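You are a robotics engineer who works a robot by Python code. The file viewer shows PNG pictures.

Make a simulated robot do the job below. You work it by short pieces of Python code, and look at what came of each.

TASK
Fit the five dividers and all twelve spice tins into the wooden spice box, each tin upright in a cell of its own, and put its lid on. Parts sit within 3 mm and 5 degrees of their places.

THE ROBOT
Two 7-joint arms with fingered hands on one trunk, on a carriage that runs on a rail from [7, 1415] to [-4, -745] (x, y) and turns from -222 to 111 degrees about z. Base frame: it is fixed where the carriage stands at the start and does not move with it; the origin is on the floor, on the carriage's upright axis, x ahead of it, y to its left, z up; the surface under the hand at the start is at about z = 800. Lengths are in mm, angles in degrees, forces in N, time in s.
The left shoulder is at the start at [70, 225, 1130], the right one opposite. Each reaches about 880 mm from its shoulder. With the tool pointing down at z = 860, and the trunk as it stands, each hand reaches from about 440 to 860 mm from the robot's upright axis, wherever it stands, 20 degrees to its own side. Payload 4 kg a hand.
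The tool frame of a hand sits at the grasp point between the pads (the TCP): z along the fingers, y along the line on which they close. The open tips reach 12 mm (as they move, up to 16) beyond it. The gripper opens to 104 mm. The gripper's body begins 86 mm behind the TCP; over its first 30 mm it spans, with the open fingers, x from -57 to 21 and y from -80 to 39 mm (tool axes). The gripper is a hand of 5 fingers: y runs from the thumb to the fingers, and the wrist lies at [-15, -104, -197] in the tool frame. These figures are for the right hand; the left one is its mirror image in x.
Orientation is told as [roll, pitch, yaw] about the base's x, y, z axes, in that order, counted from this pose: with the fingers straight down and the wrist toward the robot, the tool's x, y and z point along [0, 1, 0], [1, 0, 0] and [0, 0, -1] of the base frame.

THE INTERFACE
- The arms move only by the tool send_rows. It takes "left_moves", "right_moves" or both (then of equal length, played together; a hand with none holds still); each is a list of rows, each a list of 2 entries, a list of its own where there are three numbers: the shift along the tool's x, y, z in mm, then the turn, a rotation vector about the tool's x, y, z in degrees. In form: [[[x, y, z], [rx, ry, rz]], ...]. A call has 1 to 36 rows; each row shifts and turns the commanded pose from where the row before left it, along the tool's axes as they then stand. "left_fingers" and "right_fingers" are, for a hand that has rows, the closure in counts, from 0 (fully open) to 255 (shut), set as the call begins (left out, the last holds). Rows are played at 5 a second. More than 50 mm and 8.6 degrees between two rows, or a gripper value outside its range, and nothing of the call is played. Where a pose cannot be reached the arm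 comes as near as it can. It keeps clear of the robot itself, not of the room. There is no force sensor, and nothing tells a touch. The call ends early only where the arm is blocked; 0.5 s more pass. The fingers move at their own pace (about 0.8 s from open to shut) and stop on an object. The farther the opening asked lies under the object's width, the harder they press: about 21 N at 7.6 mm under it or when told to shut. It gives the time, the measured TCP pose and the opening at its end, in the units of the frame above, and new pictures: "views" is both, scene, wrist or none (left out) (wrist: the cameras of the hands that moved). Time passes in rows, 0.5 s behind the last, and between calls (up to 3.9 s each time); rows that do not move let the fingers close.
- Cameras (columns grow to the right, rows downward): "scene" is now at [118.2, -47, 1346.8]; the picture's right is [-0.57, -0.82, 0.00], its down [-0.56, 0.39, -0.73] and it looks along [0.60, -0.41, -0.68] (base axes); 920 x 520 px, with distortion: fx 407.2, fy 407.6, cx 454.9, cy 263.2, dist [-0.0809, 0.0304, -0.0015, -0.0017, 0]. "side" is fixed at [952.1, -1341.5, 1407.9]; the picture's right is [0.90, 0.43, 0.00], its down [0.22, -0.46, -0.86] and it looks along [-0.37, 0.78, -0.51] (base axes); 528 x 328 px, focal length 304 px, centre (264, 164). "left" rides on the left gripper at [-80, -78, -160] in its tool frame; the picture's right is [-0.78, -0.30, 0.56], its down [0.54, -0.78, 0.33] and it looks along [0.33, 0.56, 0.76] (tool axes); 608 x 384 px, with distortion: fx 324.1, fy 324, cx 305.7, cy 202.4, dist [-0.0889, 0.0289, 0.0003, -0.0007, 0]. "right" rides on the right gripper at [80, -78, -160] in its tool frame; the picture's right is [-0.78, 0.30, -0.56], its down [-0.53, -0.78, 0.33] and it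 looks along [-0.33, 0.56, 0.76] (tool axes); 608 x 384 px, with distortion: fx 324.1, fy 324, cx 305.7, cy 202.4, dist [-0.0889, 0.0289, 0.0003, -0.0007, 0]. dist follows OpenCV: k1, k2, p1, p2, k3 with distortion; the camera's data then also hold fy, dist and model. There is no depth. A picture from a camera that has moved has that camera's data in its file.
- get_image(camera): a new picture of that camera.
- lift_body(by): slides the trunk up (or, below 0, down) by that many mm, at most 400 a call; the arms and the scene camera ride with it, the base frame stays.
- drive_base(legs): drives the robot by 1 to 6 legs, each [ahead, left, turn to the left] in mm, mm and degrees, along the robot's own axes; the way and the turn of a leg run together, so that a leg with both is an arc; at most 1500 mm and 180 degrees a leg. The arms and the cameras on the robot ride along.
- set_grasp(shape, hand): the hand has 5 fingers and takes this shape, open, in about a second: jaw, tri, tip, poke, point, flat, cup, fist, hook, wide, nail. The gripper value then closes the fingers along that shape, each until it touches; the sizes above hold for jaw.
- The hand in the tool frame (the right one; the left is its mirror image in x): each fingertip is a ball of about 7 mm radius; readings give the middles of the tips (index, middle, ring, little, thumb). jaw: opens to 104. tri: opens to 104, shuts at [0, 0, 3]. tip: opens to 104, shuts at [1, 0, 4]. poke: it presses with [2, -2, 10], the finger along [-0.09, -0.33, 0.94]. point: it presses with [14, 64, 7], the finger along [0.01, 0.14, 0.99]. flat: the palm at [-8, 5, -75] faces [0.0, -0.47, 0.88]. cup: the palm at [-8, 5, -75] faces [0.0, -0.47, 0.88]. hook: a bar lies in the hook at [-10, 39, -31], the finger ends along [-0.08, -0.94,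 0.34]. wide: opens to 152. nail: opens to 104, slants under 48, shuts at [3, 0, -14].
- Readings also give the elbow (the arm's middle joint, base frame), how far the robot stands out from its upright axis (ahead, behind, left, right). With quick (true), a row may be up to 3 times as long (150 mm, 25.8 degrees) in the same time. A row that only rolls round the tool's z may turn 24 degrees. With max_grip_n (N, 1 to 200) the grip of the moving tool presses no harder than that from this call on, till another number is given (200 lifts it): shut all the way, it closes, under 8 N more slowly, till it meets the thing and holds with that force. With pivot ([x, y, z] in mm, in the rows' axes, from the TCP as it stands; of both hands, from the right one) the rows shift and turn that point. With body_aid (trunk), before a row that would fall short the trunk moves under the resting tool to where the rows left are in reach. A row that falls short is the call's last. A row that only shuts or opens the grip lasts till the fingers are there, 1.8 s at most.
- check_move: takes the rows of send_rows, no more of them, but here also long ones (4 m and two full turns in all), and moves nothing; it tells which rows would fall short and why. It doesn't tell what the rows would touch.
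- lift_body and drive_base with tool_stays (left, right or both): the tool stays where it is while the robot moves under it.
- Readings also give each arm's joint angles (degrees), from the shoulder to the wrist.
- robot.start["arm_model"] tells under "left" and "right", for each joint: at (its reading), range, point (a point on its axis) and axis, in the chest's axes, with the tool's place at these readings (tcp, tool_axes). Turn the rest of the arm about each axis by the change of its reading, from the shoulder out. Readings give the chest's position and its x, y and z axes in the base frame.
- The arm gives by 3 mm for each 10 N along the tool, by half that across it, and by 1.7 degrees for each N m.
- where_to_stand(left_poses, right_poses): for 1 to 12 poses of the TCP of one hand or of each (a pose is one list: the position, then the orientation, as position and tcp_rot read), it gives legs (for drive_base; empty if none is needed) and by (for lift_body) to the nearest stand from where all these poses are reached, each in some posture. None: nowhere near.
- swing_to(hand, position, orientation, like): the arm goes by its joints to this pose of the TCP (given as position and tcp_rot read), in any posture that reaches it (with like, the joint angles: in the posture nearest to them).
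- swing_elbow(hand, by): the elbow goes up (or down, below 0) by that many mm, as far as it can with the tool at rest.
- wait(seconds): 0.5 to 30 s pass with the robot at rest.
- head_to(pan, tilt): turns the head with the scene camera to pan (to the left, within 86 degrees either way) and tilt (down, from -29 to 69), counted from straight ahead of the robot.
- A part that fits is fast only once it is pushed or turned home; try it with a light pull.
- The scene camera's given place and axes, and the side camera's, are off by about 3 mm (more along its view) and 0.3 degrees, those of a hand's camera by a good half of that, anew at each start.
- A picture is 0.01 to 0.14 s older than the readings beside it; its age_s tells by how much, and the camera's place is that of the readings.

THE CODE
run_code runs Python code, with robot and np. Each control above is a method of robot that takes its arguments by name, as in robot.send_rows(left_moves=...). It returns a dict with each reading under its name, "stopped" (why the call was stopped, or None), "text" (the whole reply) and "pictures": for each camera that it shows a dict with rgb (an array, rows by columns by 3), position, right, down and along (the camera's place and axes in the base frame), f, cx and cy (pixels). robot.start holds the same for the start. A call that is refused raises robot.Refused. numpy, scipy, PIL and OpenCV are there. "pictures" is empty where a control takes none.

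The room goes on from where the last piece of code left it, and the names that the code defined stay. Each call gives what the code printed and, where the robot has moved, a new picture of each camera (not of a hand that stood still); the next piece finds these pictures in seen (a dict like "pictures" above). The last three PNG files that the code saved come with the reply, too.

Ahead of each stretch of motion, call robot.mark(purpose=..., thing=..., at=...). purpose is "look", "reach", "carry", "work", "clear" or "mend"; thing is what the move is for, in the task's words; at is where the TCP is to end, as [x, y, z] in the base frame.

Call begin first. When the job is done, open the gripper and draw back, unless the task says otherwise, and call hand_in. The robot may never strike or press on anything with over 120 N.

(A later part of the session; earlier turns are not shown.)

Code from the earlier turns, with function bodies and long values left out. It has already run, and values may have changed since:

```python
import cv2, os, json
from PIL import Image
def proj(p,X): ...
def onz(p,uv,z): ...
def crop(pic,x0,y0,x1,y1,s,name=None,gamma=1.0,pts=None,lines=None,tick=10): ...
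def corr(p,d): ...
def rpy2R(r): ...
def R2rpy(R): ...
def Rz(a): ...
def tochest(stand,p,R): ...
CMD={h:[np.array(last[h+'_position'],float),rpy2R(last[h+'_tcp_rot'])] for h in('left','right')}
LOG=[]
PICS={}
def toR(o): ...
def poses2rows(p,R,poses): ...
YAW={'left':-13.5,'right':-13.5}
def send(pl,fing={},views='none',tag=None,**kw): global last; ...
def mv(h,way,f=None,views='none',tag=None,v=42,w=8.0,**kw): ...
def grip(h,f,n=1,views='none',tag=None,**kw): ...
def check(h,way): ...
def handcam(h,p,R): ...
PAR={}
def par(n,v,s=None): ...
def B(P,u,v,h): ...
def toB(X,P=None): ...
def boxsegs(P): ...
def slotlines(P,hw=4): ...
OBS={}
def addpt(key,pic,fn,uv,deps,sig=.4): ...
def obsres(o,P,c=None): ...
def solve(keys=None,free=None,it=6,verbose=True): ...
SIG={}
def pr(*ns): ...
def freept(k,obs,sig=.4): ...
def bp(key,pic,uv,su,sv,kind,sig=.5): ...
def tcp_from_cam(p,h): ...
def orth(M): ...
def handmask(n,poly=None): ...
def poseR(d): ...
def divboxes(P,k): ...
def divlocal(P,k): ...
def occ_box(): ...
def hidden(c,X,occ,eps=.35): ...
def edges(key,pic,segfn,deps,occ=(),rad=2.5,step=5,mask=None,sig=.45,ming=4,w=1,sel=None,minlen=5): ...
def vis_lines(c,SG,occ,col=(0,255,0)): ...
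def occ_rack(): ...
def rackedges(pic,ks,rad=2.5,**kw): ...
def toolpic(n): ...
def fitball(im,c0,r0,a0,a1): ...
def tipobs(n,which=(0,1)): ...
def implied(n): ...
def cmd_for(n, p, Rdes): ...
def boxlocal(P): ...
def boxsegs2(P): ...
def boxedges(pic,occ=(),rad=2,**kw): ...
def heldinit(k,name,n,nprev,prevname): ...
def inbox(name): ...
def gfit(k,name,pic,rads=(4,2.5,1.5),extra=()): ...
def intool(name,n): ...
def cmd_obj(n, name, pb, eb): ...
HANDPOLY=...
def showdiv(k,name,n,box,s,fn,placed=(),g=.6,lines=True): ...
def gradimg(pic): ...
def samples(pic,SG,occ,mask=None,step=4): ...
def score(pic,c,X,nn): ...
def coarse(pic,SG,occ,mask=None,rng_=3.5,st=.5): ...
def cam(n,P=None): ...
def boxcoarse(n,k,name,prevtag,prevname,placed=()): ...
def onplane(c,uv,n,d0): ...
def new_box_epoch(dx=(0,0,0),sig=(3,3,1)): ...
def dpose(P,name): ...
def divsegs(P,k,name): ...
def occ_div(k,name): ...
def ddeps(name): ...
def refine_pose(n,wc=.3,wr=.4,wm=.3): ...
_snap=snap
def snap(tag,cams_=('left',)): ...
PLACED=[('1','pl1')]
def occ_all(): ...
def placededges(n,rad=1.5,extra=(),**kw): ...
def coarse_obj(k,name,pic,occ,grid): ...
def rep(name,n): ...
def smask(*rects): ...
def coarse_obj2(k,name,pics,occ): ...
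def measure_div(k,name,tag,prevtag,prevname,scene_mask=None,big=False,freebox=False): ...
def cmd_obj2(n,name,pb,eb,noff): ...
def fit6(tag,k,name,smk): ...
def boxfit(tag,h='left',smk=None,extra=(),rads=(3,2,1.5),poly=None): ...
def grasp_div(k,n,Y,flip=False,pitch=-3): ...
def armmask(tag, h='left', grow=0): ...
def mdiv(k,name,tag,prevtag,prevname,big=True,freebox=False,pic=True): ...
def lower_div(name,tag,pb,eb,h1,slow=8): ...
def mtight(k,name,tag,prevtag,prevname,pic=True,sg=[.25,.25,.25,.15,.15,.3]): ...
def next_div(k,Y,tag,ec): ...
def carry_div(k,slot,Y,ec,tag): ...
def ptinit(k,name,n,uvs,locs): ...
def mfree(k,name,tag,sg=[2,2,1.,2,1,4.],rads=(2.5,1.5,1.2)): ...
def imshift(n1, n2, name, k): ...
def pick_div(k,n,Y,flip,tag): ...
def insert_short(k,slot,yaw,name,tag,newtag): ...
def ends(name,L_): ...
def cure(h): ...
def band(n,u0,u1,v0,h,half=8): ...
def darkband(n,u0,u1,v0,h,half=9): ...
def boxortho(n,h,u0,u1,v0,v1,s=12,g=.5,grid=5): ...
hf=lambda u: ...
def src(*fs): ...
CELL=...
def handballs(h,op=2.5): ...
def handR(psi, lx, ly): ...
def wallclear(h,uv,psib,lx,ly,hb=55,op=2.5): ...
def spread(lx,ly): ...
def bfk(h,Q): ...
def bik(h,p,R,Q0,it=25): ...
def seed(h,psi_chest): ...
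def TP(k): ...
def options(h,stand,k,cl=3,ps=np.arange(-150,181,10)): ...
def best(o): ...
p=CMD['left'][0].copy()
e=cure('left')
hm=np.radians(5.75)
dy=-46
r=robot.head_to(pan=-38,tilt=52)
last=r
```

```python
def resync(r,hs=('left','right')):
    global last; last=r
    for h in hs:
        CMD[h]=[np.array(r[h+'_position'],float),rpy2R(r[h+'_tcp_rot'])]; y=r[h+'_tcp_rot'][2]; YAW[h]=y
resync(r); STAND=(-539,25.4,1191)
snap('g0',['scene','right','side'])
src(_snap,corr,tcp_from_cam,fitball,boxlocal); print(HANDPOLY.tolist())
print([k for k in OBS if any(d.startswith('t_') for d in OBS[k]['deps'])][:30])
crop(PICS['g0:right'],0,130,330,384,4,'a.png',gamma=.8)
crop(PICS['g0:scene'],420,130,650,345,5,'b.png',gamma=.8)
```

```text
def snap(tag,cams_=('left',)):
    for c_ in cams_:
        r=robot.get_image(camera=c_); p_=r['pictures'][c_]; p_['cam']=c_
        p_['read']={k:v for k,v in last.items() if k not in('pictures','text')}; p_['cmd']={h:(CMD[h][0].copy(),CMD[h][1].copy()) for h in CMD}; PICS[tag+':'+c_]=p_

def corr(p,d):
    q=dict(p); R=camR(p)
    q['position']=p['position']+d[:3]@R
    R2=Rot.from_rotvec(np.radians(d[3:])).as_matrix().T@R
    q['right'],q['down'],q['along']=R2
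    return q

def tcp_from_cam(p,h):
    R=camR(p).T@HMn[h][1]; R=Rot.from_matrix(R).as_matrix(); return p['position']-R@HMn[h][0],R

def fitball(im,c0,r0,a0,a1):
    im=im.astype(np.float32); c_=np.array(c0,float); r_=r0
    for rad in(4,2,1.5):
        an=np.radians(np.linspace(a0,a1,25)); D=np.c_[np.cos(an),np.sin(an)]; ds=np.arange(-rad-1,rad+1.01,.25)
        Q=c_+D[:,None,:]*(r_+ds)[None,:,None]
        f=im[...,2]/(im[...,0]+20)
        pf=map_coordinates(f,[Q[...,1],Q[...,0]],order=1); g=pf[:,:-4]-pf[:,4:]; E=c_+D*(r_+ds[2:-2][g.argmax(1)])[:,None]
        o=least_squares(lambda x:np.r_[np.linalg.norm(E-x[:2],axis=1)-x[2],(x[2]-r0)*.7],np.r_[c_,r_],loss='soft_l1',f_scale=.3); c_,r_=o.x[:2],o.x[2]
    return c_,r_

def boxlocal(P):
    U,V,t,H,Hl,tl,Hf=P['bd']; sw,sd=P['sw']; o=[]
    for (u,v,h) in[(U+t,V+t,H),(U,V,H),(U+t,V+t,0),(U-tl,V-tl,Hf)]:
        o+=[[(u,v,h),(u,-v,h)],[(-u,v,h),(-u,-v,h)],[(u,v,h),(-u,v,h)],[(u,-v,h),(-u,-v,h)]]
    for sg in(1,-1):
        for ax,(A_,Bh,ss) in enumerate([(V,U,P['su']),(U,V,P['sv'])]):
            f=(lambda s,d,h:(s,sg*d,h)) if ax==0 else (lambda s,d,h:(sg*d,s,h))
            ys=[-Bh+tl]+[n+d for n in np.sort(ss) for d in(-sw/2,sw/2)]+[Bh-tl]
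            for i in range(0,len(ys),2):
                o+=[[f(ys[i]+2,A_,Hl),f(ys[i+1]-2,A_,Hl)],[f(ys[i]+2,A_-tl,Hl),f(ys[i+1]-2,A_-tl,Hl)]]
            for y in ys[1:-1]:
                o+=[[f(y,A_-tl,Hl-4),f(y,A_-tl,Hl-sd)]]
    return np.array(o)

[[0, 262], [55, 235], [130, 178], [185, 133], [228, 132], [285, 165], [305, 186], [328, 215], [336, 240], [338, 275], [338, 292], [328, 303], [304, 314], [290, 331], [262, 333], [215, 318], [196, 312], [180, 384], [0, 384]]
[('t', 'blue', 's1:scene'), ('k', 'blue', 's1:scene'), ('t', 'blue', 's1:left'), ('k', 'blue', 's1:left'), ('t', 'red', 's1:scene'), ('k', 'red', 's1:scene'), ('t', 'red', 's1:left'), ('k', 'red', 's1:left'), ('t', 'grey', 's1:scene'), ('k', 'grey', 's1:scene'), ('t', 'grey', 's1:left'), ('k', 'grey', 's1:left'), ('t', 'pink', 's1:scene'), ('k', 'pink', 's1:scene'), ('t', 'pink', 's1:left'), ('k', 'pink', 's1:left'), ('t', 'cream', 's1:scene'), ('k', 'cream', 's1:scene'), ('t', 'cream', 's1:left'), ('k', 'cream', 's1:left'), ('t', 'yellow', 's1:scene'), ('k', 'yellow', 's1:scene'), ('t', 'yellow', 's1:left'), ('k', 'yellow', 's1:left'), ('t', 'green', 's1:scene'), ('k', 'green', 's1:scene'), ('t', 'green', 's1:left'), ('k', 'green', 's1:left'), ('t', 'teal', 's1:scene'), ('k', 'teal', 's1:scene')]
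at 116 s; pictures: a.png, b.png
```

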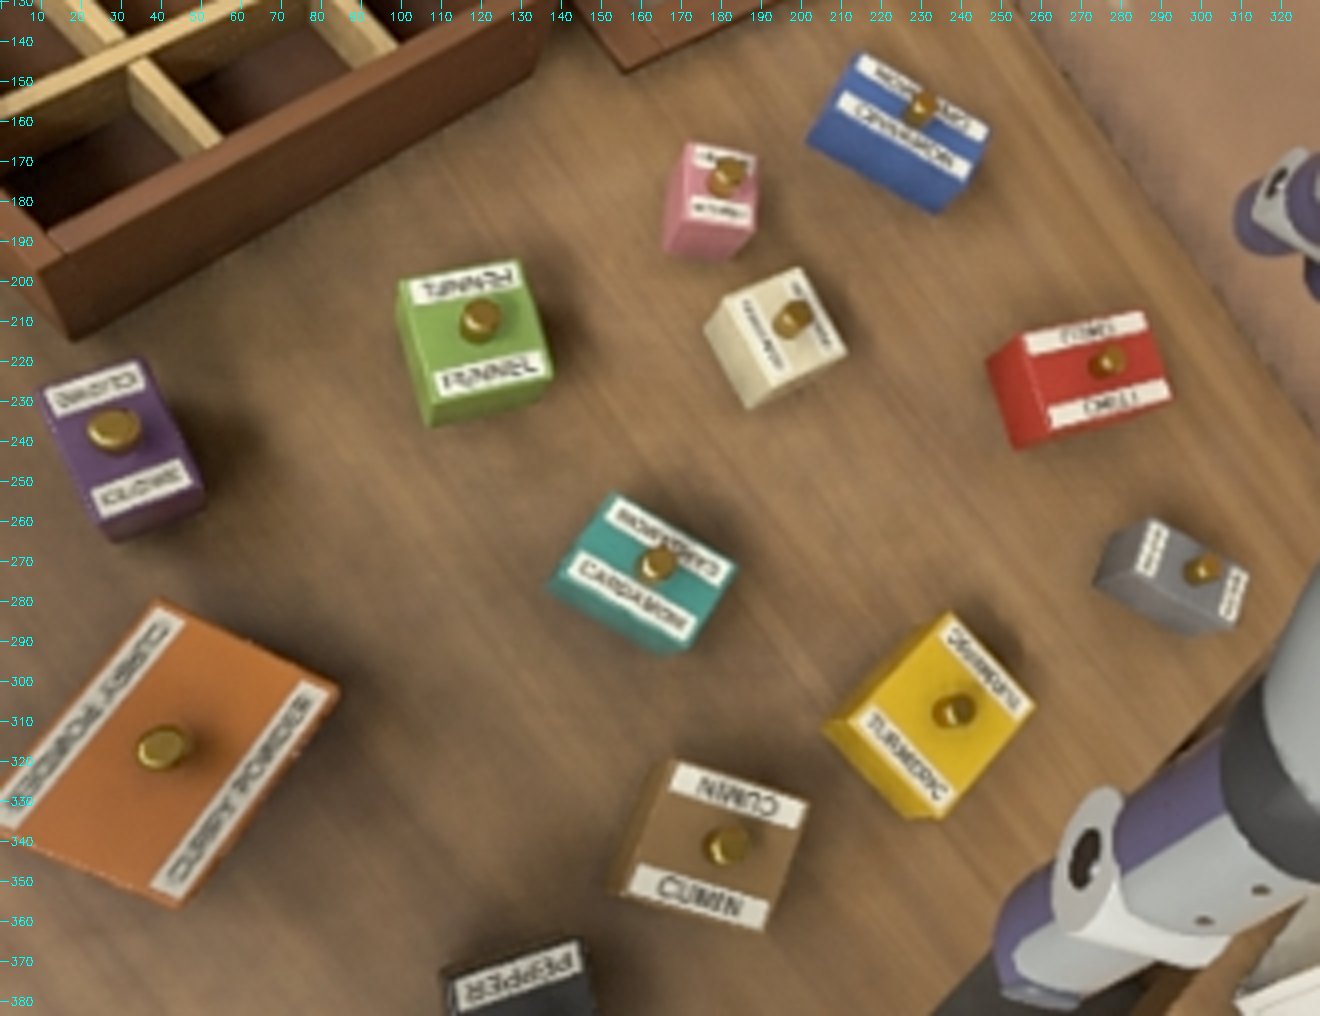

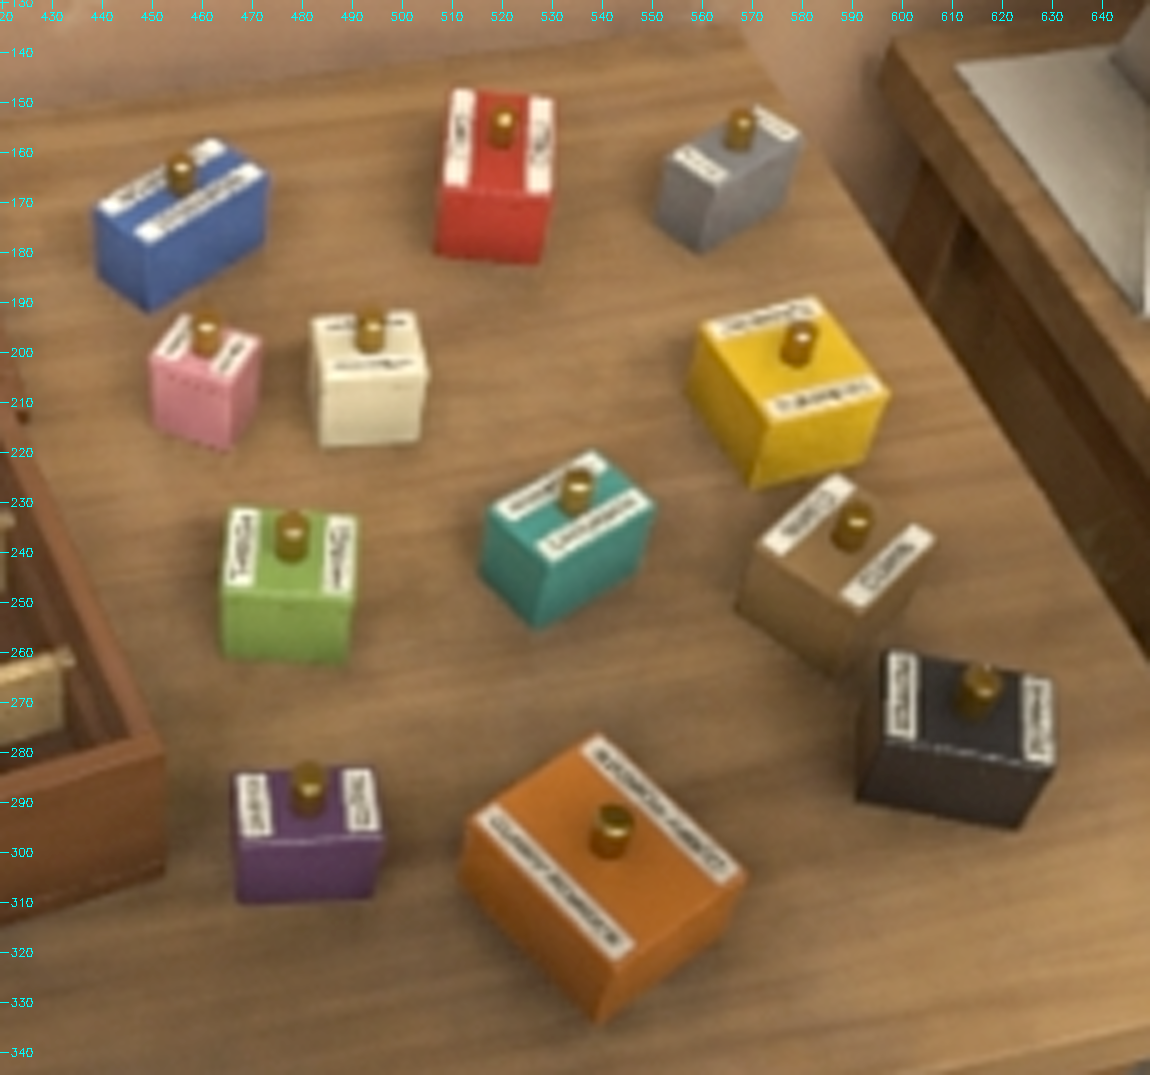

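```python
TINS=list(CELL)
for k in [x for x in OBS if any(d.startswith('t_') for d in OBS[x]['deps'])]: OBS.pop(k)
par('tg',[35.5,6,14],[2,.7,2]); par('tl',[1.5,1.5,10.5],[.8,.8,1.5])
for k in TINS:
    t=PAR['t_'+k]; par('T_'+k,t[:3],[4,4,4]); u,v=CELL[k]
    par('S_'+k,[{62:38.4,5.8:62,-56.2:50}[u]-4,{84.1:56.3,33.9:32,-25:73.7,-90.1:44.4}[v]-4],.7)
def tpose(P,name):
    d=P[name]
    if len(d)==3: return np.array([d[0],d[1],P['zt'][0]+P['tg'][0]]),Rz(d[2])
    return d[:3],poseR(d)
def tinlocal(P,k,labels=True):
    a,b=P['S_'+k]/2; H=P['tg'][0]; i1,i2,lw=P['tl']; o=[]
    for s in(1,-1):
        o+=[[(s*a,-b+1,-H),(s*a,b-1,-H)],[(-a+1,s*b,-H),(a-1,s*b,-H)],[(s*a,b,-2),(s*a,b,-H+2)],[(s*a,-b,-2),(s*a,-b,-H+2)]]
        o+=[[(-a+i2+lw,s*b,0),(a-i2-lw,s*b,0)]]
        o+=[[(s*(a-i2-lw),-b+i1,0),(s*(a-i2-lw),b-i1,0)],[(s*(a-i2),-b+i1,0),(s*(a-i2),b-i1,0)],[(s*(a-i2),b-i1,0),(s*(a-i2-lw),b-i1,0)],[(s*(a-i2),-b+i1,0),(s*(a-i2-lw),-b+i1,0)]]
    return np.array(o,float)
def knoblocal(P,cl):
    # cl: camera place in the tin frame; outline of the knob as seen from there
    r,h=P['tg'][1:]; a0=np.arctan2(cl[1],cl[0]); o=[]
    T=lambda a,z:[(r*np.cos(a)+.5*np.sin(a),r*np.sin(a)-.5*np.cos(a),z),(r*np.cos(a)-.5*np.sin(a),r*np.sin(a)+.5*np.cos(a),z)]
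    for d in(-70,-35,0,35,70): o+=[T(a0+np.pi+np.radians(d),h-.3),T(a0+np.radians(d),0.2)]
    if np.hypot(cl[0],cl[1])>.35*cl[2]:
        for s in(1,-1): a=a0+s*np.pi/2; o+=[[(r*np.cos(a),r*np.sin(a),1.5),(r*np.cos(a),r*np.sin(a),h-1.5)]]
    return np.array(o,float)
def tinsegs(P,k,name): p,R=tpose(P,name); return tinlocal(P,k)@R.T+p
def knobsegs(P,name,cl): p,R=tpose(P,name); return knoblocal(P,cl)@R.T+p
def camloc(n,name): p,R=tpose(PAR,name); return (cam(n)['position']-p)@R
def occ_tin(k,name,knob=True,g=0):
    p,R=tpose(PAR,name); a,b=PAR['S_'+k]/2; H,r,h=PAR['tg']; r=r+g
    return [(p,R,np.array([-a,-b,-H]),np.array([a,b,0]))]+([(p,R,np.array([-r,-r,0]),np.array([r,r,h+g]))] if knob else [])
WHERE={k:'T_'+k for k in TINS}
def occ_tins(skip=None,g=1): return sum([occ_tin(k,WHERE[k],g=g) for k in TINS if k!=skip],[])
def tinedges(k,name,n,rad,mask=None,w=1,knob=True,extra=()):
    oc=occ_tins(k)+occ_all()+list(extra); dp=[name,'S_'+k,'tg','tl','zt']
    a=edges(('t',name,n),n,lambda P:tinsegs(P,k,name),dp,oc+occ_tin(k,name,g=1),rad,step=4,mask=mask,w=w,minlen=4)
    if knob:
        cl=camloc(n,name); edges(('k',name,n),n,lambda P:knobsegs(P,name,cl),[name,'tg','zt'],oc,rad,mask=mask,w=w*.5,minlen=.1)
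    return a
def tinlines(n,k,name,col=(0,255,0),extra=()):
    c=cam(n); return vis_lines(c,tinsegs(PAR,k,name),occ_tin(k,name)+occ_tins(k,0)+occ_all()+list(extra),col)+[(a,b,(255,0,255)) for a,b in knobsegs(PAR,name,camloc(n,name))]
def tincoarse(k,name,pics,rng_=4,ra=6):
    best=[]; d0=PAR[name].copy(); S=[]
    p0,R0_=tpose(PAR,name)
    for n,m in pics: 
        try: S.append((n,cam(n),*samples(n,tinsegs(PAR,k,name),occ_tin(k,name)+occ_tins(k),m,step=2)))
        except Exception as e: pass
    for da in np.arange(-ra,ra+.1,2):
        for dx in np.arange(-rng_,rng_+.1,1):
            for dy in np.arange(-rng_,rng_+.1,1):
                best.append((sum(score(n,c,(X-p0)@Rz(da).T+p0+[dx,dy,0],nn) for n,c,X,nn in S if len(X)),dx,dy,da))
    b=max(best); PAR[name][:2]+=b[1:3]; PAR[name][2 if len(d0)==3 else 3]+=b[3]; return b
JAWR=np.array([[608,384],[608,262],[556,235],[481,178],[426,133],[383,132],[335,160],[303,175],[303,198],[345,222],[340,245],[300,310],[262,335],[225,384]])
def polymask(poly,shape=(384,608)):
    m=np.zeros(shape,np.uint8); cv2.fillPoly(m,[np.array(poly).astype(np.int32)],1); return m
mR=polymask(JAWR); m0=np.zeros((520,920),np.uint8); mF=armmask('f0')
PV=[('g0:right',mR,1),('g0:scene',m0,.6),('f0:scene',mF,.6)]
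po=sum([occ_div(*x) for x in PLACED],[])
SGb=np.concatenate([boxsegs2(PAR)]+[divsegs(PAR,*x) for x in PLACED])
for n,m,w in PV: print(n,coarse(n,SGb,occ_all(),m,rng_=4,st=1))
for rad in(2,1.5):
    for n,m,w in PV: boxedges(n,po,rad,mask=m,w=w); placededges(n,rad,mask=m,w=w)
    solve([x for x in OBS if OBS[x]['pic'] in [p[0] for p in PV]],free=['n_'+p[0] for p in PV]+['m_right'],it=3)
for k in TINS: print(k,tincoarse(k,'T_'+k,[(n,m) for n,m,w in PV]))
for rad in(2,1.5,1.2):
    for n,m,w in PV:
        boxedges(n,po,rad,mask=m,w=w); placededges(n,rad,mask=m,w=w)
        for k in TINS: tinedges(k,'T_'+k,n,rad,m,w,knob=False)
    solve([x for x in OBS if OBS[x]['pic'] in [p[0] for p in PV]],free=['n_'+p[0] for p in PV]+['m_right','tg','tl']+['T_'+k for k in TINS]+['S_'+k for k in TINS],it=3)
pr('m_right','tg','tl',*['n_'+p[0] for p in PV])
for k in TINS: print(k,PAR['T_'+k],PAR['S_'+k],SIG['T_'+k])
crop(cam('g0:right'),0,130,330,384,4,'a.png',gamma=.8,lines=sum([tinlines('g0:right',k,'T_'+k) for k in TINS],[])+vis_lines(cam('g0:right'),SGb,occ_all(),(0,255,255)))
crop(cam('g0:scene'),420,130,650,345,5,'b.png',gamma=.8,lines=sum([tinlines('g0:scene',k,'T_'+k) for k in TINS],[]))
```

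```text
g0:right ([(np.float64(5.1114100819872), np.float64(-2.0), np.float64(0.0), 1), (np.float64(5.098449288112579), np.float64(-3.0), np.float64(0.0), 2), (np.float64(5.051369974912979), np.float64(0.0), np.float64(1.0), -2)], np.float64(4.8022125294750815))
g0:scene ([(np.float64(4.65543284490875), np.float64(0.0), np.float64(0.0), -1), (np.float64(4.651868233608594), np.float64(0.0), np.float64(0.0), 0), (np.float64(4.632727895173495), np.float64(0.0), np.float64(0.0), -2)], np.float64(4.651868233608594))
f0:scene ([(np.float64(4.7679075904345165), np.float64(0.0), np.float64(1.0), -1), (np.float64(4.767518303462946), np.float64(0.0), np.float64(1.0), 0), (np.float64(4.7668426174785825), np.float64(0.0), np.float64(0.0), -1)], np.float64(4.76110969547726))
median |r| 0.35492663012827547 n 1525
median |r| 0.3590791452806943 n 1509
blue (np.float64(15.155467382768087), np.float64(-1.0), np.float64(1.0), np.float64(0.0))
red (np.float64(16.62862228601697), np.float64(-2.0), np.float64(1.0), np.float64(0.0))
orange (np.float64(13.725562429935888), np.float64(0.0), np.float64(0.0), np.float64(0.0))
pink (np.float64(12.49857124183406), np.float64(-1.0), np.float64(1.0), np.float64(4.0))
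purple (np.float64(14.217915790397171), np.float64(-1.0), np.float64(0.0), np.float64(0.0))
grey (np.float64(11.491216472975417), np.float64(-1.0), np.float64(0.0), np.float64(-2.0))
teal (np.float64(14.694699669215735), np.float64(-1.0), np.float64(1.0), np.float64(0.0))
brown (np.float64(13.06136437930683), np.float64(-1.0), np.float64(1.0), np.float64(2.0))
yellow (np.float64(14.281356752975238), np.float64(0.0), np.float64(1.0), np.float64(0.0))
cream (np.float64(14.003487107654967), np.float64(1.0), np.float64(0.0), np.float64(0.0))
green (np.float64(13.54723961936065), np.float64(-1.0), np.float64(1.0), np.float64(0.0))
black (np.float64(14.582975811075983), np.float64(-1.0), np.float64(1.0), np.float64(0.0))
median |r| 0.47241800877832296 n 2812
median |r| 0.3818479731940687 n 2841
median |r| 0.36908359982048766 n 2818
m_right [-1.38  0.1  -0.02  0.05 -0.1  -0.02] +- [0.87 0.85 0.8  0.09 0.09 0.08]
tg [38.88  6.   14.  ] +- [0.19 0.7  2.  ]
tl [2.03 0.74 9.98] +- [0.11 0.09 0.09]
n_g0:right [-0.23  0.02 -0.    0.01 -0.02 -0.  ] +- [0.65 0.65 0.67 0.07 0.07 0.07]
n_g0:scene [-0.41  0.4   0.07 -0.    0.02 -0.06] +- [0.64 0.6  0.42 0.05 0.05 0.03]
n_f0:scene [-0.26  0.61 -0.24 -0.01  0.02 -0.04] +- [0.62 0.6  0.43 0.05 0.05 0.03]
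blue [ 791.9  -685.34   30.13] [34.43 70.23] [0.32 0.27 0.43]
red [ 795.01 -828.61   69.29] [46.33 70.07] [0.41 0.28 0.35]
orange [ 440.06 -749.38  -66.23] [58.46 70.65] [0.21 0.2  0.24]
pink [ 695.18 -674.05   51.99] [34.5  28.53] [0.29 0.24 0.86]
purple [ 476.74 -658.84   81.01] [45.06 28.5 ] [0.18 0.2  0.47]
grey [ 771.43 -930.19  -63.82] [58.35 28.4 ] [0.46 0.38 0.63]
teal [ 584.07 -787.49   22.39] [34.46 52.56] [0.24 0.24 0.39]
brown [ 546.19 -881.25   31.89] [46.33 52.81] [0.28 0.29 0.37]
yellow [ 640.78 -900.66    5.52] [58.39 53.08] [0.32 0.3  0.37]
cream [ 684.13 -737.55   -7.17] [33.38 40.5 ] [0.31 0.27 0.77]
green [ 584.38 -680.05   72.07] [46.55 40.85] [0.21 0.17 0.42]
black [ 465.3  -891.62   64.5 ] [58.18 40.42] [0.31 0.31 0.47]
at 116 s; pictures: a.png, b.png
```

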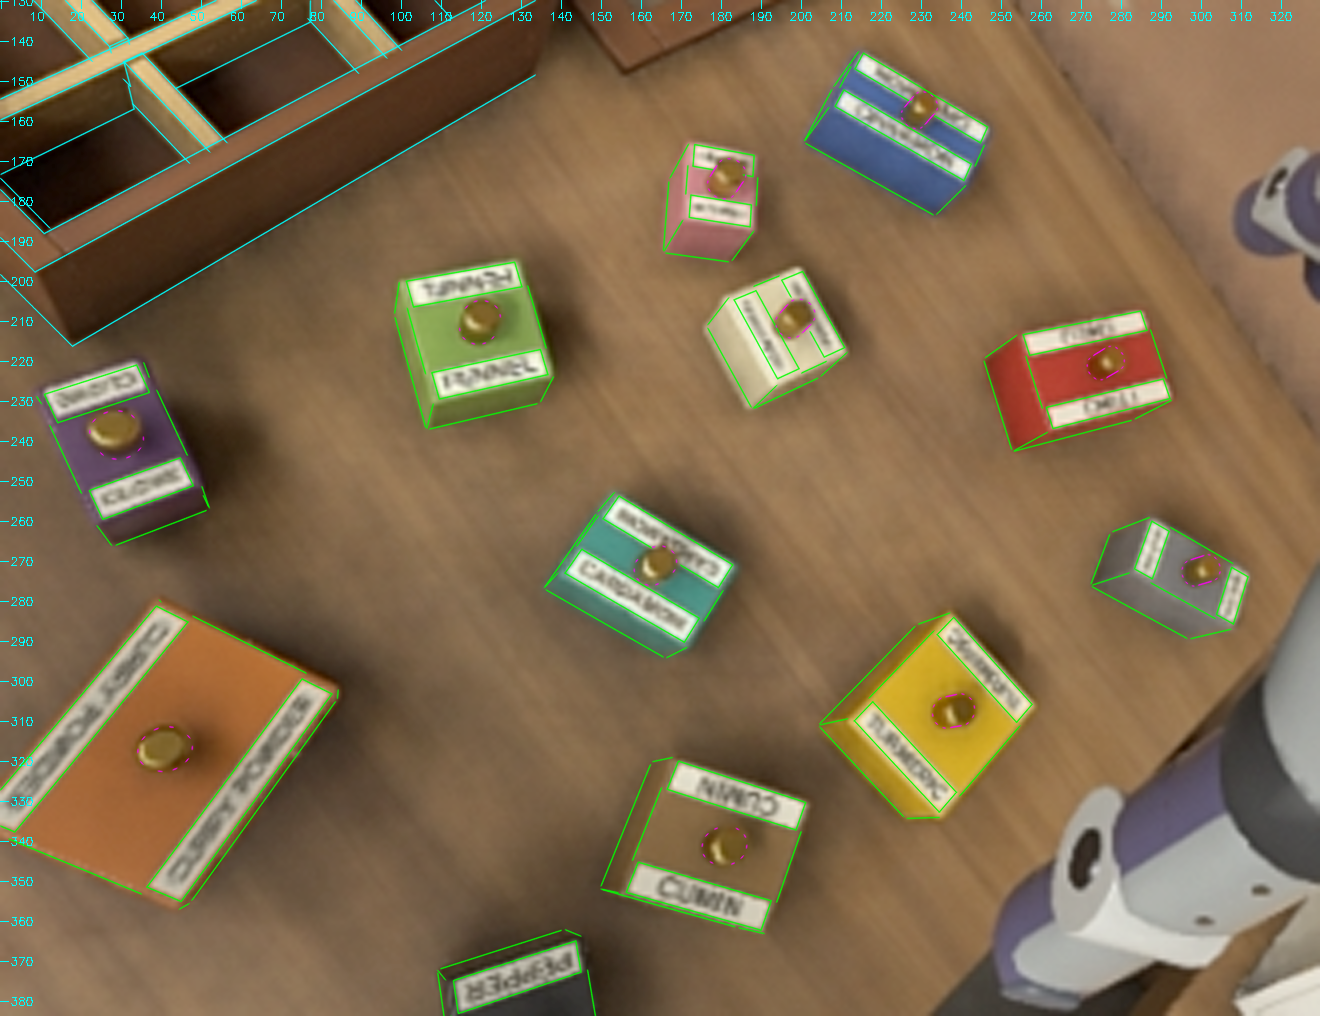

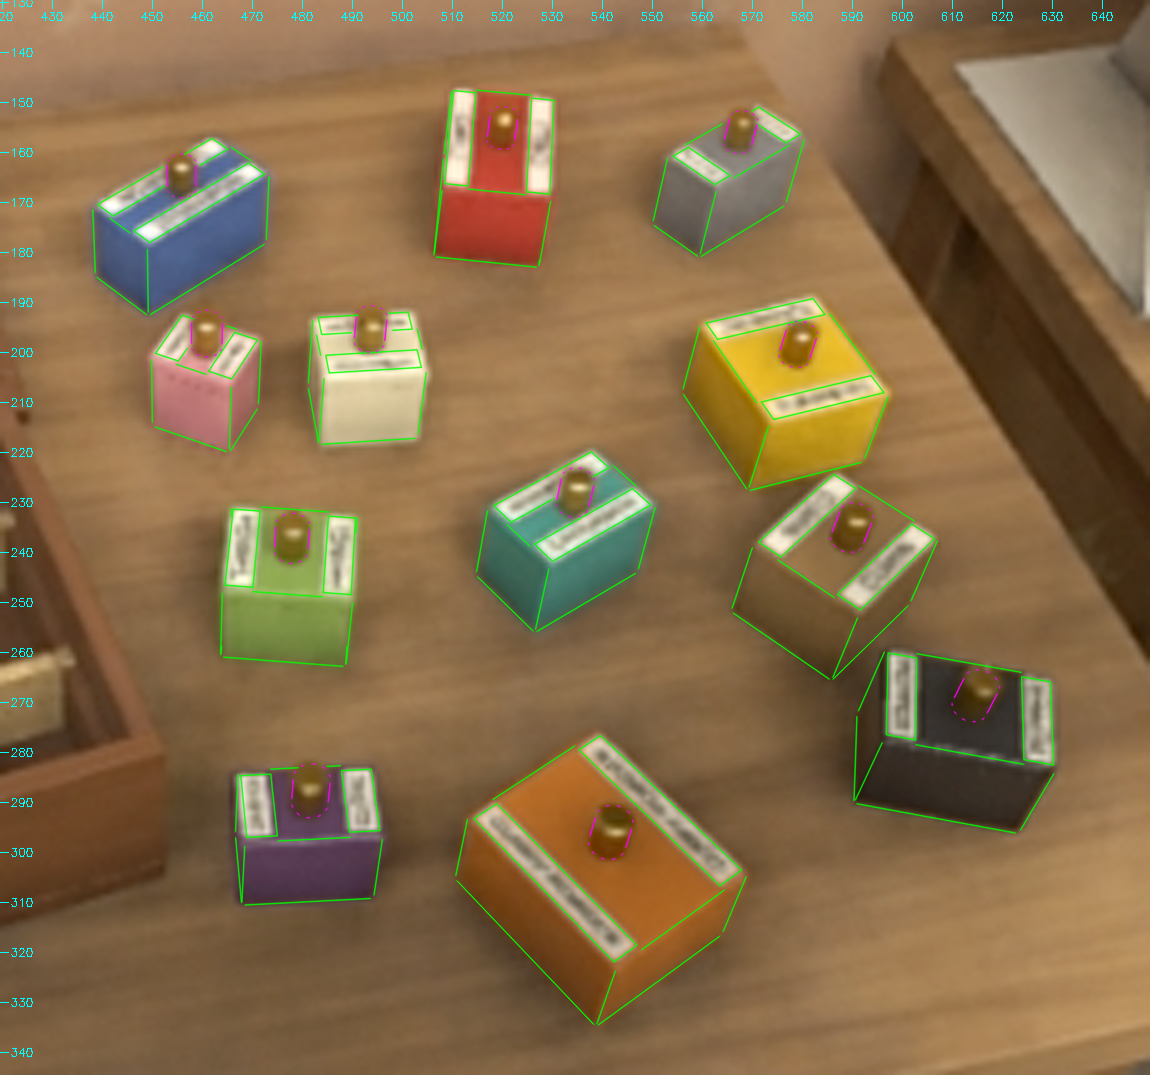

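```python
seen_=set()
for t,c,r_ in LOG:
    k=round(r_['left_opening'])
    if k not in seen_: seen_.add(k); print(r_['left_opening'],r_['left_shape'],[r_['left_fingertips'][i] for i in(0,1,4)])
for k in TINS: PAR['t_'+k][:3]=PAR['T_'+k]
print({k:toB(np.r_[PAR['T_'+k][:2],801]).round(0).tolist() for k in TINS})
for pk in(0,20,40,60):
    Q,e,mg,el=bik('right',*[np.array([x,y]) for x,y in zip(tochest(STAND,[440,-749,850],handR(pk,0,0)),tochest(STAND,B(PAR,5.8,-25,60),handR(pk+74,0,0)))],seed('right',[pk-25,pk+49]))
    print(pk,Q.round(0),e.round(1),mg.round(0),(el@Rz(STAND[1]).T+[0,STAND[0],STAND[2]]).round(0))
```

```text
32.9 tri [[-8.7, 22.8, 4.1], [9.3, 23.5, 3.6], [-0.9, -23.3, 2.6]]
26.9 tri [[-8.7, 21.8, 3.4], [9.1, 20.8, 4.7], [0.4, -22.8, 3.2]]
2.8 tri [[-8.1, 6.7, 3.9], [7.6, 6.0, 4.5], [-0.2, -9.5, 2.5]]
28.6 tri [[-9.1, 19.0, 4.7], [9.7, 22.9, 3.4], [0.1, -19.3, 3.4]]
26.4 tri [[-9.1, 19.0, 4.7], [9.5, 18.9, 2.5], [0.1, -19.3, 3.4]]
15.8 tri [[-8.9, 14.2, 3.7], [8.5, 15.0, 3.8], [0.5, -15.1, 3.3]]
1.0 tri [[-9.4, 7.2, 3.8], [8.1, 6.8, 4.2], [0.2, -9.2, 3.3]]
0.0 tri [[-9.3, 5.9, 4.5], [8.1, 6.8, 3.7], [0.2, -9.2, 3.3]]
17.2 tri [[-9.0, 15.0, 4.5], [7.7, 15.2, 4.7], [-0.8, -16.6, 2.5]]
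18.1 tri [[-8.0, 14.2, 3.8], [9.3, 13.5, 3.5], [-0.4, -15.9, 1.1]]
12.6 tri [[-9.3, 14.2, 4.2], [8.0, 13.9, 3.8], [-0.6, -15.0, 2.7]]
11.3 tri [[-8.3, 13.2, 4.6], [8.1, 14.4, 4.2], [0.5, -15.5, 4.0]]
14.3 tri [[-8.2, 14.2, 4.8], [9.6, 14.6, 3.8], [-0.1, -14.1, 3.2]]
{'blue': [200.0, -242.0, -0.0], 'red': [184.0, -384.0, -0.0], 'orange': [-157.0, -257.0, -0.0], 'pink': [106.0, -217.0, -0.0], 'purple': [-108.0, -172.0, -0.0], 'grey': [147.0, -482.0, -0.0], 'teal': [-20.0, -315.0, -0.0], 'brown': [-70.0, -402.0, -0.0], 'yellow': [21.0, -434.0, -0.0], 'cream': [86.0, -279.0, -0.0], 'green': [-4.0, -208.0, -0.0], 'black': [-151.0, -401.0, -0.0]}
0 [[  55.  100. -100.  144.   11.  -62.  101.]
 [  67.   60.  -84.  106.   77.  -43.   -3.]] [17.6  0. ] [ 0. 38.] [[  273. -1033.  1211.]
 [  439.  -894.  1120.]]
20 [[  55.  106. -100.  142.   12.  -41.   82.]
 [  65.   57.  -79.   98.   97.  -50.  -37.]] [0. 0.] [ 2. 46.] [[  244. -1040.  1232.]
 [  444.  -881.  1109.]]
40 [[ 56. 109. -99. 137.  31. -23.  48.]
 [ 65.  52. -76.  89. 107. -63. -63.]] [0. 0.] [ 7. 52.] [[  230. -1042.  1240.]
 [  455.  -855.  1100.]]
60 [[ 50. 108. -91. 131.  84. -16. -17.]
 [ 69.  46. -79.  80. 113. -76. -83.]] [0. 0.] [13. 39.] [[  240. -1038.  1248.]
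 [  470.  -822.  1103.]]
at 116 s; pictures: none, as the robot has not moved
```

```python
G=np.array([-.3,1.6,3.9]); ZT=lambda:PAR['zt'][0]+PAR['tg'][0]
def eul(R,near):
    e=R2rpy(R); e[2]+=360*np.round((near-e[2])/360); return e
def pickpose(k,psi,lean=(0,0),hb=10):
    R=handR(psi,*lean); return np.r_[PAR['T_'+k][:2],ZT()+hb]-R@G,eul(R,psi)
def dlt(k): return (PAR['box'][2]-PAR['T_'+k][2]+90)%180-90
def placepose(k,psi,lean=(0,0),hb=10,up=0):
    R=handR(psi+dlt(k),*lean); return B(PAR,*CELL[k],PAR['bd'][6]+PAR['tg'][0]+hb+up)-R@G,eul(R,psi+dlt(k))
def chk(h,way):
    r=robot.check_move(**{h+'_moves':poses2rows(*CMD[h],[(np.array(w[0],float),toR(w[1])) for w in way])}); print(r['text']); return r
UP=lambda pe,dz:(pe[0]+[0,0,dz],pe[1])
pk=pickpose('grey',5); pl=placepose('grey',5); print(pk,pl)
chk('right',[UP(pk,35),pk,UP(pk,90),UP(pl,90),pl,UP(pl,60)]);
```

```text
(array([ 769.81, -930.03,  853.84]), array([0., 0., 5.])) (array([ 560.76, -440.39,  862.88]), array([ 0. ,  0. , 76.7]))
every row is in reach
right fingertips at the last pose, as now bent (base frame): [[568.0, -383.0, 920.0], [585.0, -385.0, 919.0], [601.0, -389.0, 923.0], [615.0, -395.0, 942.0], [547.0, -498.0, 921.0]]
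at 116 s; pictures: scene, side
```

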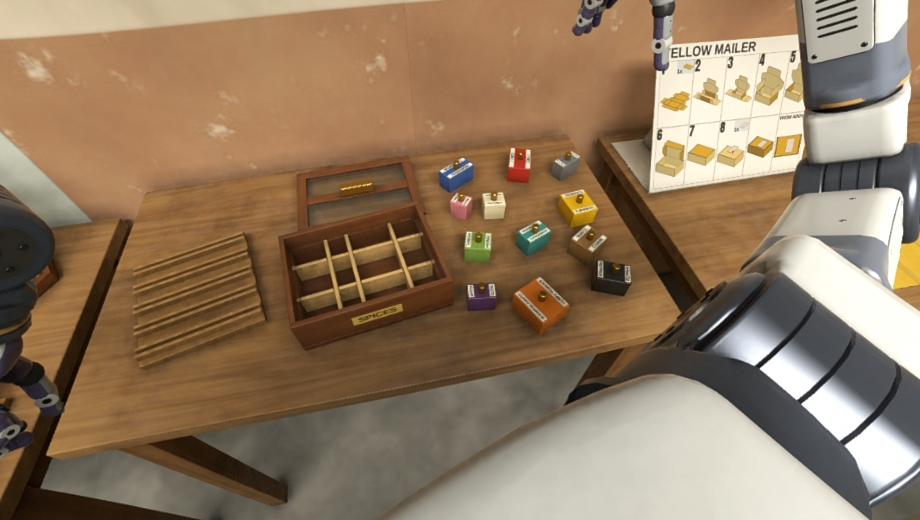

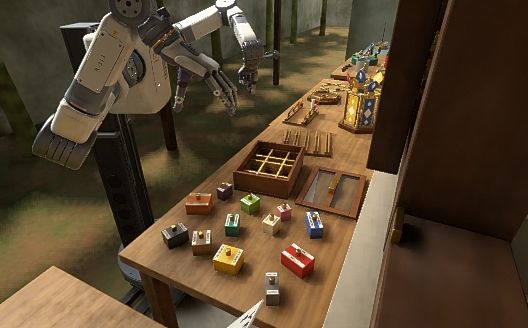

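```python
c=cam('g0:scene'); bl=onz(c,[649,192],803)[0]; print('board foot',bl,[onz(c,[657,43],z)[0].round(0) for z in(1000,1050)])
assert bl[1]<-1040
robot.mark(purpose='reach',thing='grey spice tin',at=pk[0].round(1).tolist())
r=robot.set_grasp(shape='tri',hand='right'); last=r
r=mv('right',[UP(pk,95),UP(pk,30)+(30,)],f=168,max_grip_n=8)
snap('g1',['scene','right'])
print(r['right_elbow'],r['right_fingertips'])
```

```text
board foot [  670.06 -1091.1    803.  ] [array([  937., -1184.,  1000.]), array([  833., -1102.,  1050.])]
right pos [ 769.1 -931.8  883.3] rot [0.1, 0.0, 5.2] err [-0.71 -1.77 -0.54] [0.1  0.01 0.2 ] open 36.1 
   q [18.0, 61.9, 3.2, 65.9, 57.9, -61.2, -2.9] tips [[9.0, 24.8, 3.7], [-9.2, 25.6, 4.2], [-0.5, -25.5, 2.6]]
t 120.3 chest [-3.6, -538.6, 1191.5] stopped None
[346.3, -953.9, 1043.8] [[9.0, 24.8, 3.7], [-9.2, 25.6, 4.2], [-25.3, -7.0, -55.3], [-37.0, -7.9, -62.5], [-0.5, -25.5, 2.6]]
at 120 s; pictures: scene, right, side
```

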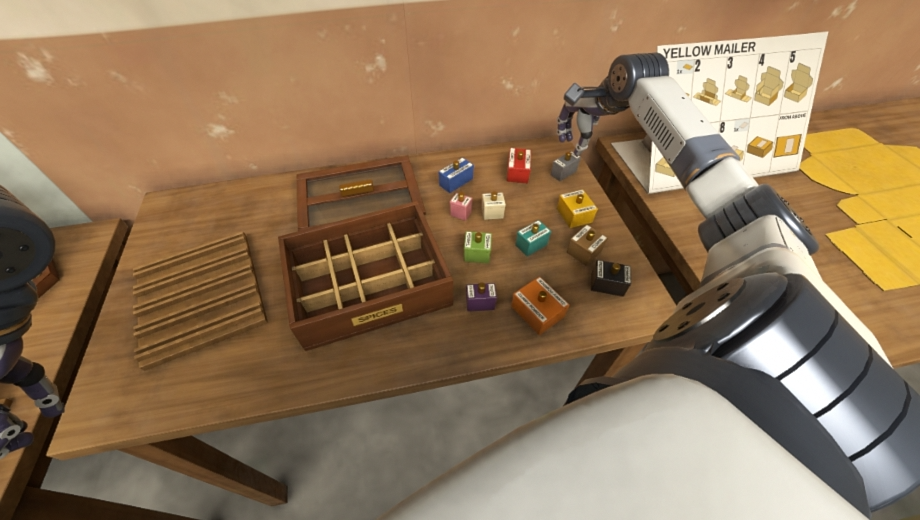

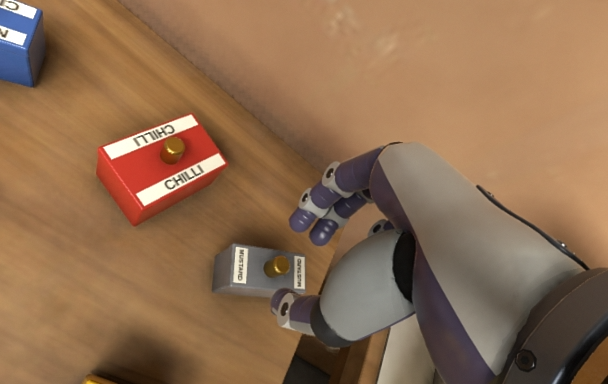

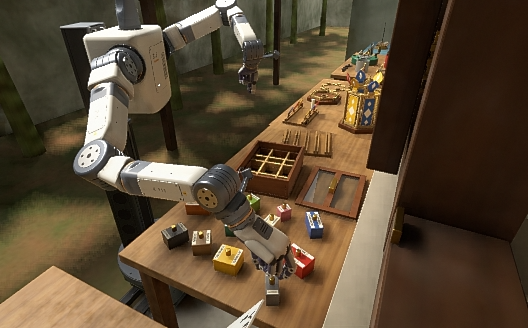

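```python
PALM=np.array([[608,384],[608,255],[556,233],[481,176],[426,137],[386,137],[364,165],[362,205],[385,222],[335,252],[316,290],[308,325],[325,350],[350,352],[405,322],[430,384]])
def rmask(n,g=2.0):
    m=polymask(PALM); c=cam(toolpic(n)); T=np.array(PICS[n]['read']['right_fingertips'])
    ch=[[np.r_[T[0],7],np.r_[T[0]+[0,7,-12.5],8.3],np.r_[T[0]+[0,16,-32],9.3],[12,24,-60,10]],[np.r_[T[1],7],np.r_[T[1]+[0,9,-13],8.3],np.r_[T[1]+[0,22,-36],9.3],[-10,24,-70,10]],[np.r_[T[4],7.3],np.r_[T[4]+[0,-10,-20],9.5],[4,-42,-45,13]]]
    for q in ch:
        q=np.array(q,float)
        for i in range(len(q)-1):
            for t in np.linspace(0,1,9):
                X=q[i]*(1-t)+q[i+1]*t; uv=proj(c,X[:3])[0]; cv2.circle(m,(int(round(uv[0])),int(round(uv[1]))),int(round(X[3]*324/((X[:3]-c['position'])@c['along'])+g)),1,-1)
    return m
def overlay_mask(im,m,x0,y0,s):
    cs,_=cv2.findContours(m,cv2.RETR_LIST,cv2.CHAIN_APPROX_NONE)
    for c_ in cs: cv2.polylines(im,[((c_[:,0]-[x0,y0]+.5)*s).astype(np.int32)],True,(255,128,0),1)
    return im
n='g1:right'; tipobs(n)
PV2=[(n,rmask(n),1),('g1:scene',armmask('g1','right'),.6)]
def refit(PVn,tins,free_extra=(),rads=(3,1.5,1.2),allpics=None):
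    for rad in rads:
        for n_,m,w in PVn:
            boxedges(n_,po+occ_tins(),min(rad,2),mask=m,w=w); placededges(n_,min(rad,2),occ_tins(),mask=m,w=w)
            for k in tins: tinedges(k,WHERE[k],n_,rad if 'right' in n_ else min(rad,1.5),m,w,knob='right' in n_)
        pics=[p[0] for p in PVn]+list(allpics or [])
        keys=[x for x in OBS if OBS[x]['pic'] in pics or OBS[x]['pic'][1:] in pics]
        solve(keys,free=['n_'+p for p in pics]+[WHERE[k] for k in tins]+list(free_extra),it=3,verbose=rad==rads[-1])
refit(PV2,TINS,['m_right','tg','tl']+['S_'+k for k in TINS],allpics=[p[0] for p in PV])
pr('m_right','tg','tl','n_'+n,'T_grey','S_grey','T_red','S_red')
im=crop(cam(n),85,100,365,345,4,None,gamma=.8,lines=sum([tinlines(n,k,'T_'+k) for k in('grey','red')],[]))
Image.fromarray(overlay_mask(im,rmask(n),85,100,4)).save('a.png')
crop(cam(n),85,100,365,345,4,'b.png',gamma=.8);
```

```text
g1:right 0 pred [299.86 221.98] meas [299.21 221.54] r 11.2 9.6
g1:right 1 pred [321.54 235.49] meas [319.79 235.32] r 10.8 9.4
median |r| 0.3945729697330907 n 4005
m_right [-1.35  0.08 -0.21  0.03 -0.04 -0.02] +- [0.47 0.45 0.58 0.08 0.08 0.07]
tg [38.87  6.03 16.56] +- [0.14 0.22 0.62]
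tl [1.92 0.78 9.89] +- [0.08 0.08 0.07]
n_g1:right [-0.78 -0.25  0.11 -0.02  0.    0.  ] +- [0.45 0.44 0.53 0.07 0.07 0.06]
T_grey [ 771.7  -930.2   -63.11] +- [0.35 0.3  0.25]
S_grey [58.62 27.77] +- [0.27 0.19]
T_red [ 795.14 -828.98   69.45] +- [0.31 0.22 0.17]
S_red [46.44 70.56] +- [0.17 0.28]
at 120 s; pictures: a.png, b.png
```

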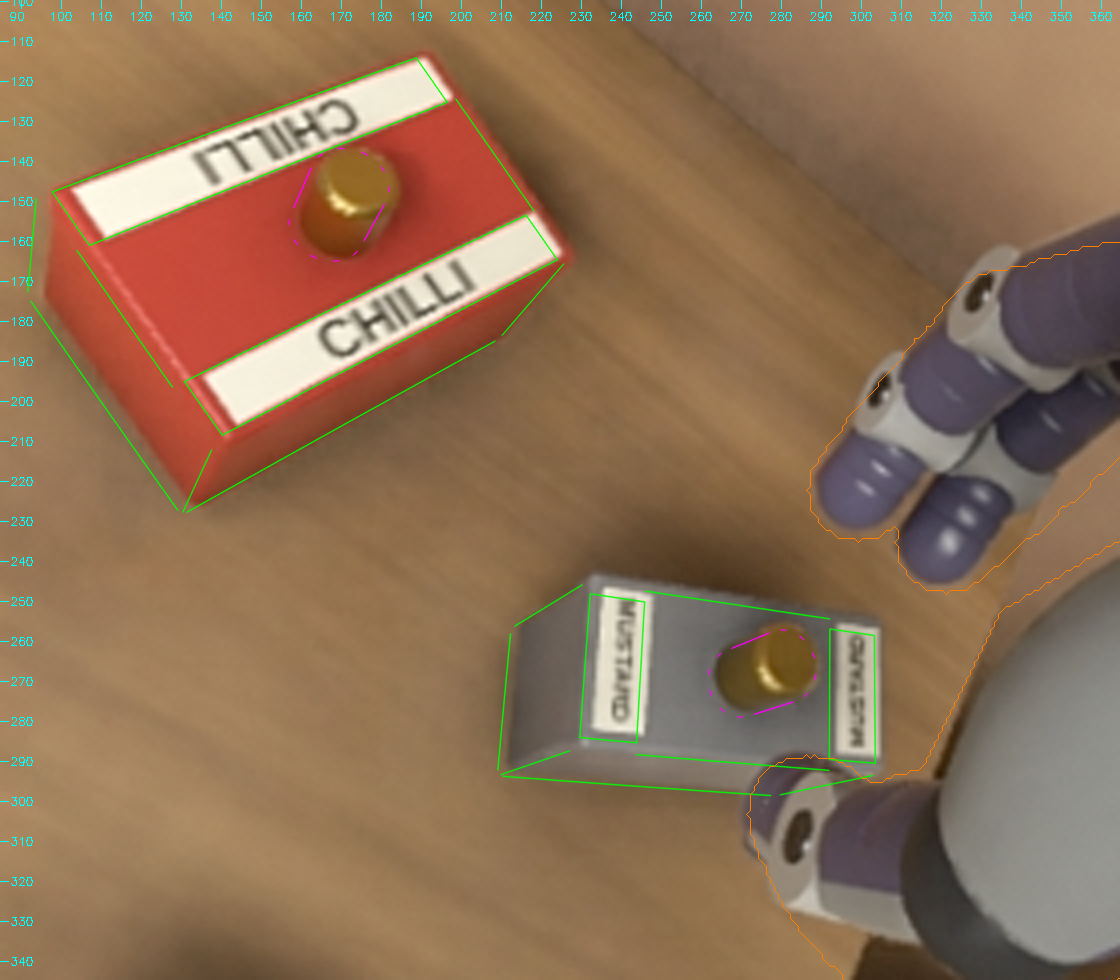

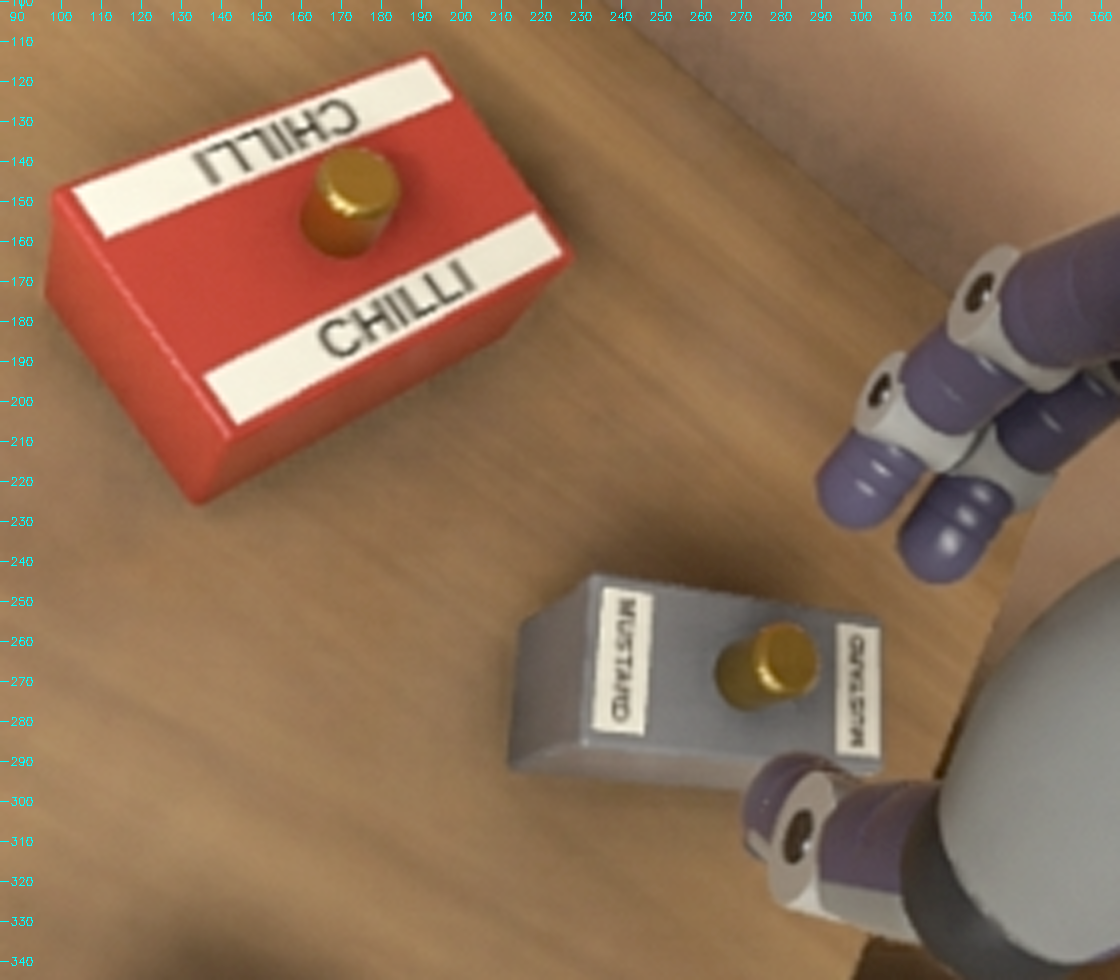

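```python
def allsegs(tins): return np.concatenate([SGb_()]+[tinsegs(PAR,k,WHERE[k]) for k in tins])
def SGb_(): return np.concatenate([boxsegs2(PAR)]+[divsegs(PAR,*x) for x in PLACED])
PAR['tg'][2]=14; PAR['n_'+n][:]=0
print(coarse(n,allsegs(TINS),occ_all()+occ_tins(),rmask(n),rng_=5,st=1))
refit(PV2,TINS,['m_right','tg','tl']+['S_'+k for k in TINS],rads=(2,1.5,1.2,1.2),allpics=[p[0] for p in PV])
pr('m_right','tg','tl','n_'+n,'n_g0:right','T_grey','S_grey','T_red','S_red')
print(implied(n)[0],R2rpy(implied(n)[1]),CMD['right'][0])
im=crop(cam(n),85,100,365,345,4,'a.png',gamma=.8,lines=sum([tinlines(n,k,'T_'+k) for k in('grey','red')],[]))
```

```text
([(np.float64(4.9139072927074965), np.float64(-2.0), np.float64(1.0), -2), (np.float64(4.6105095807786185), np.float64(-2.0), np.float64(1.0), -1), (np.float64(4.583520275924279), np.float64(-3.0), np.float64(1.0), -1)], np.float64(3.417139762047839))
median |r| 0.3955102803303632 n 4099
median |r| 0.3953029280949086 n 4101
m_right [-1.69  0.57 -1.66  0.12 -0.02 -0.01] +- [0.47 0.45 0.56 0.08 0.08 0.07]
tg [39.22  6.41 13.96] +- [0.14 0.12 0.47]
tl [1.99 0.86 9.72] +- [0.06 0.07 0.07]
n_g1:right [-1.08  0.62 -1.08  0.03 -0.05  0.03] +- [0.45 0.44 0.53 0.07 0.07 0.06]
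n_g0:right [-0.43 -0.19  0.92 -0.02 -0.01 -0.02] +- [0.49 0.48 0.53 0.06 0.06 0.06]
T_grey [ 771.71 -930.34  -63.53] +- [0.34 0.29 0.22]
S_grey [58.44 28.06] +- [0.21 0.16]
T_red [ 795.36 -828.84   69.62] +- [0.3  0.22 0.15]
S_red [46.35 70.01] +- [0.15 0.19]
[ 767.83 -930.21  883.55] [ 0.15 -0.05  5.18] [ 769.81 -930.03  883.84]
at 120 s; pictures: a.png
```

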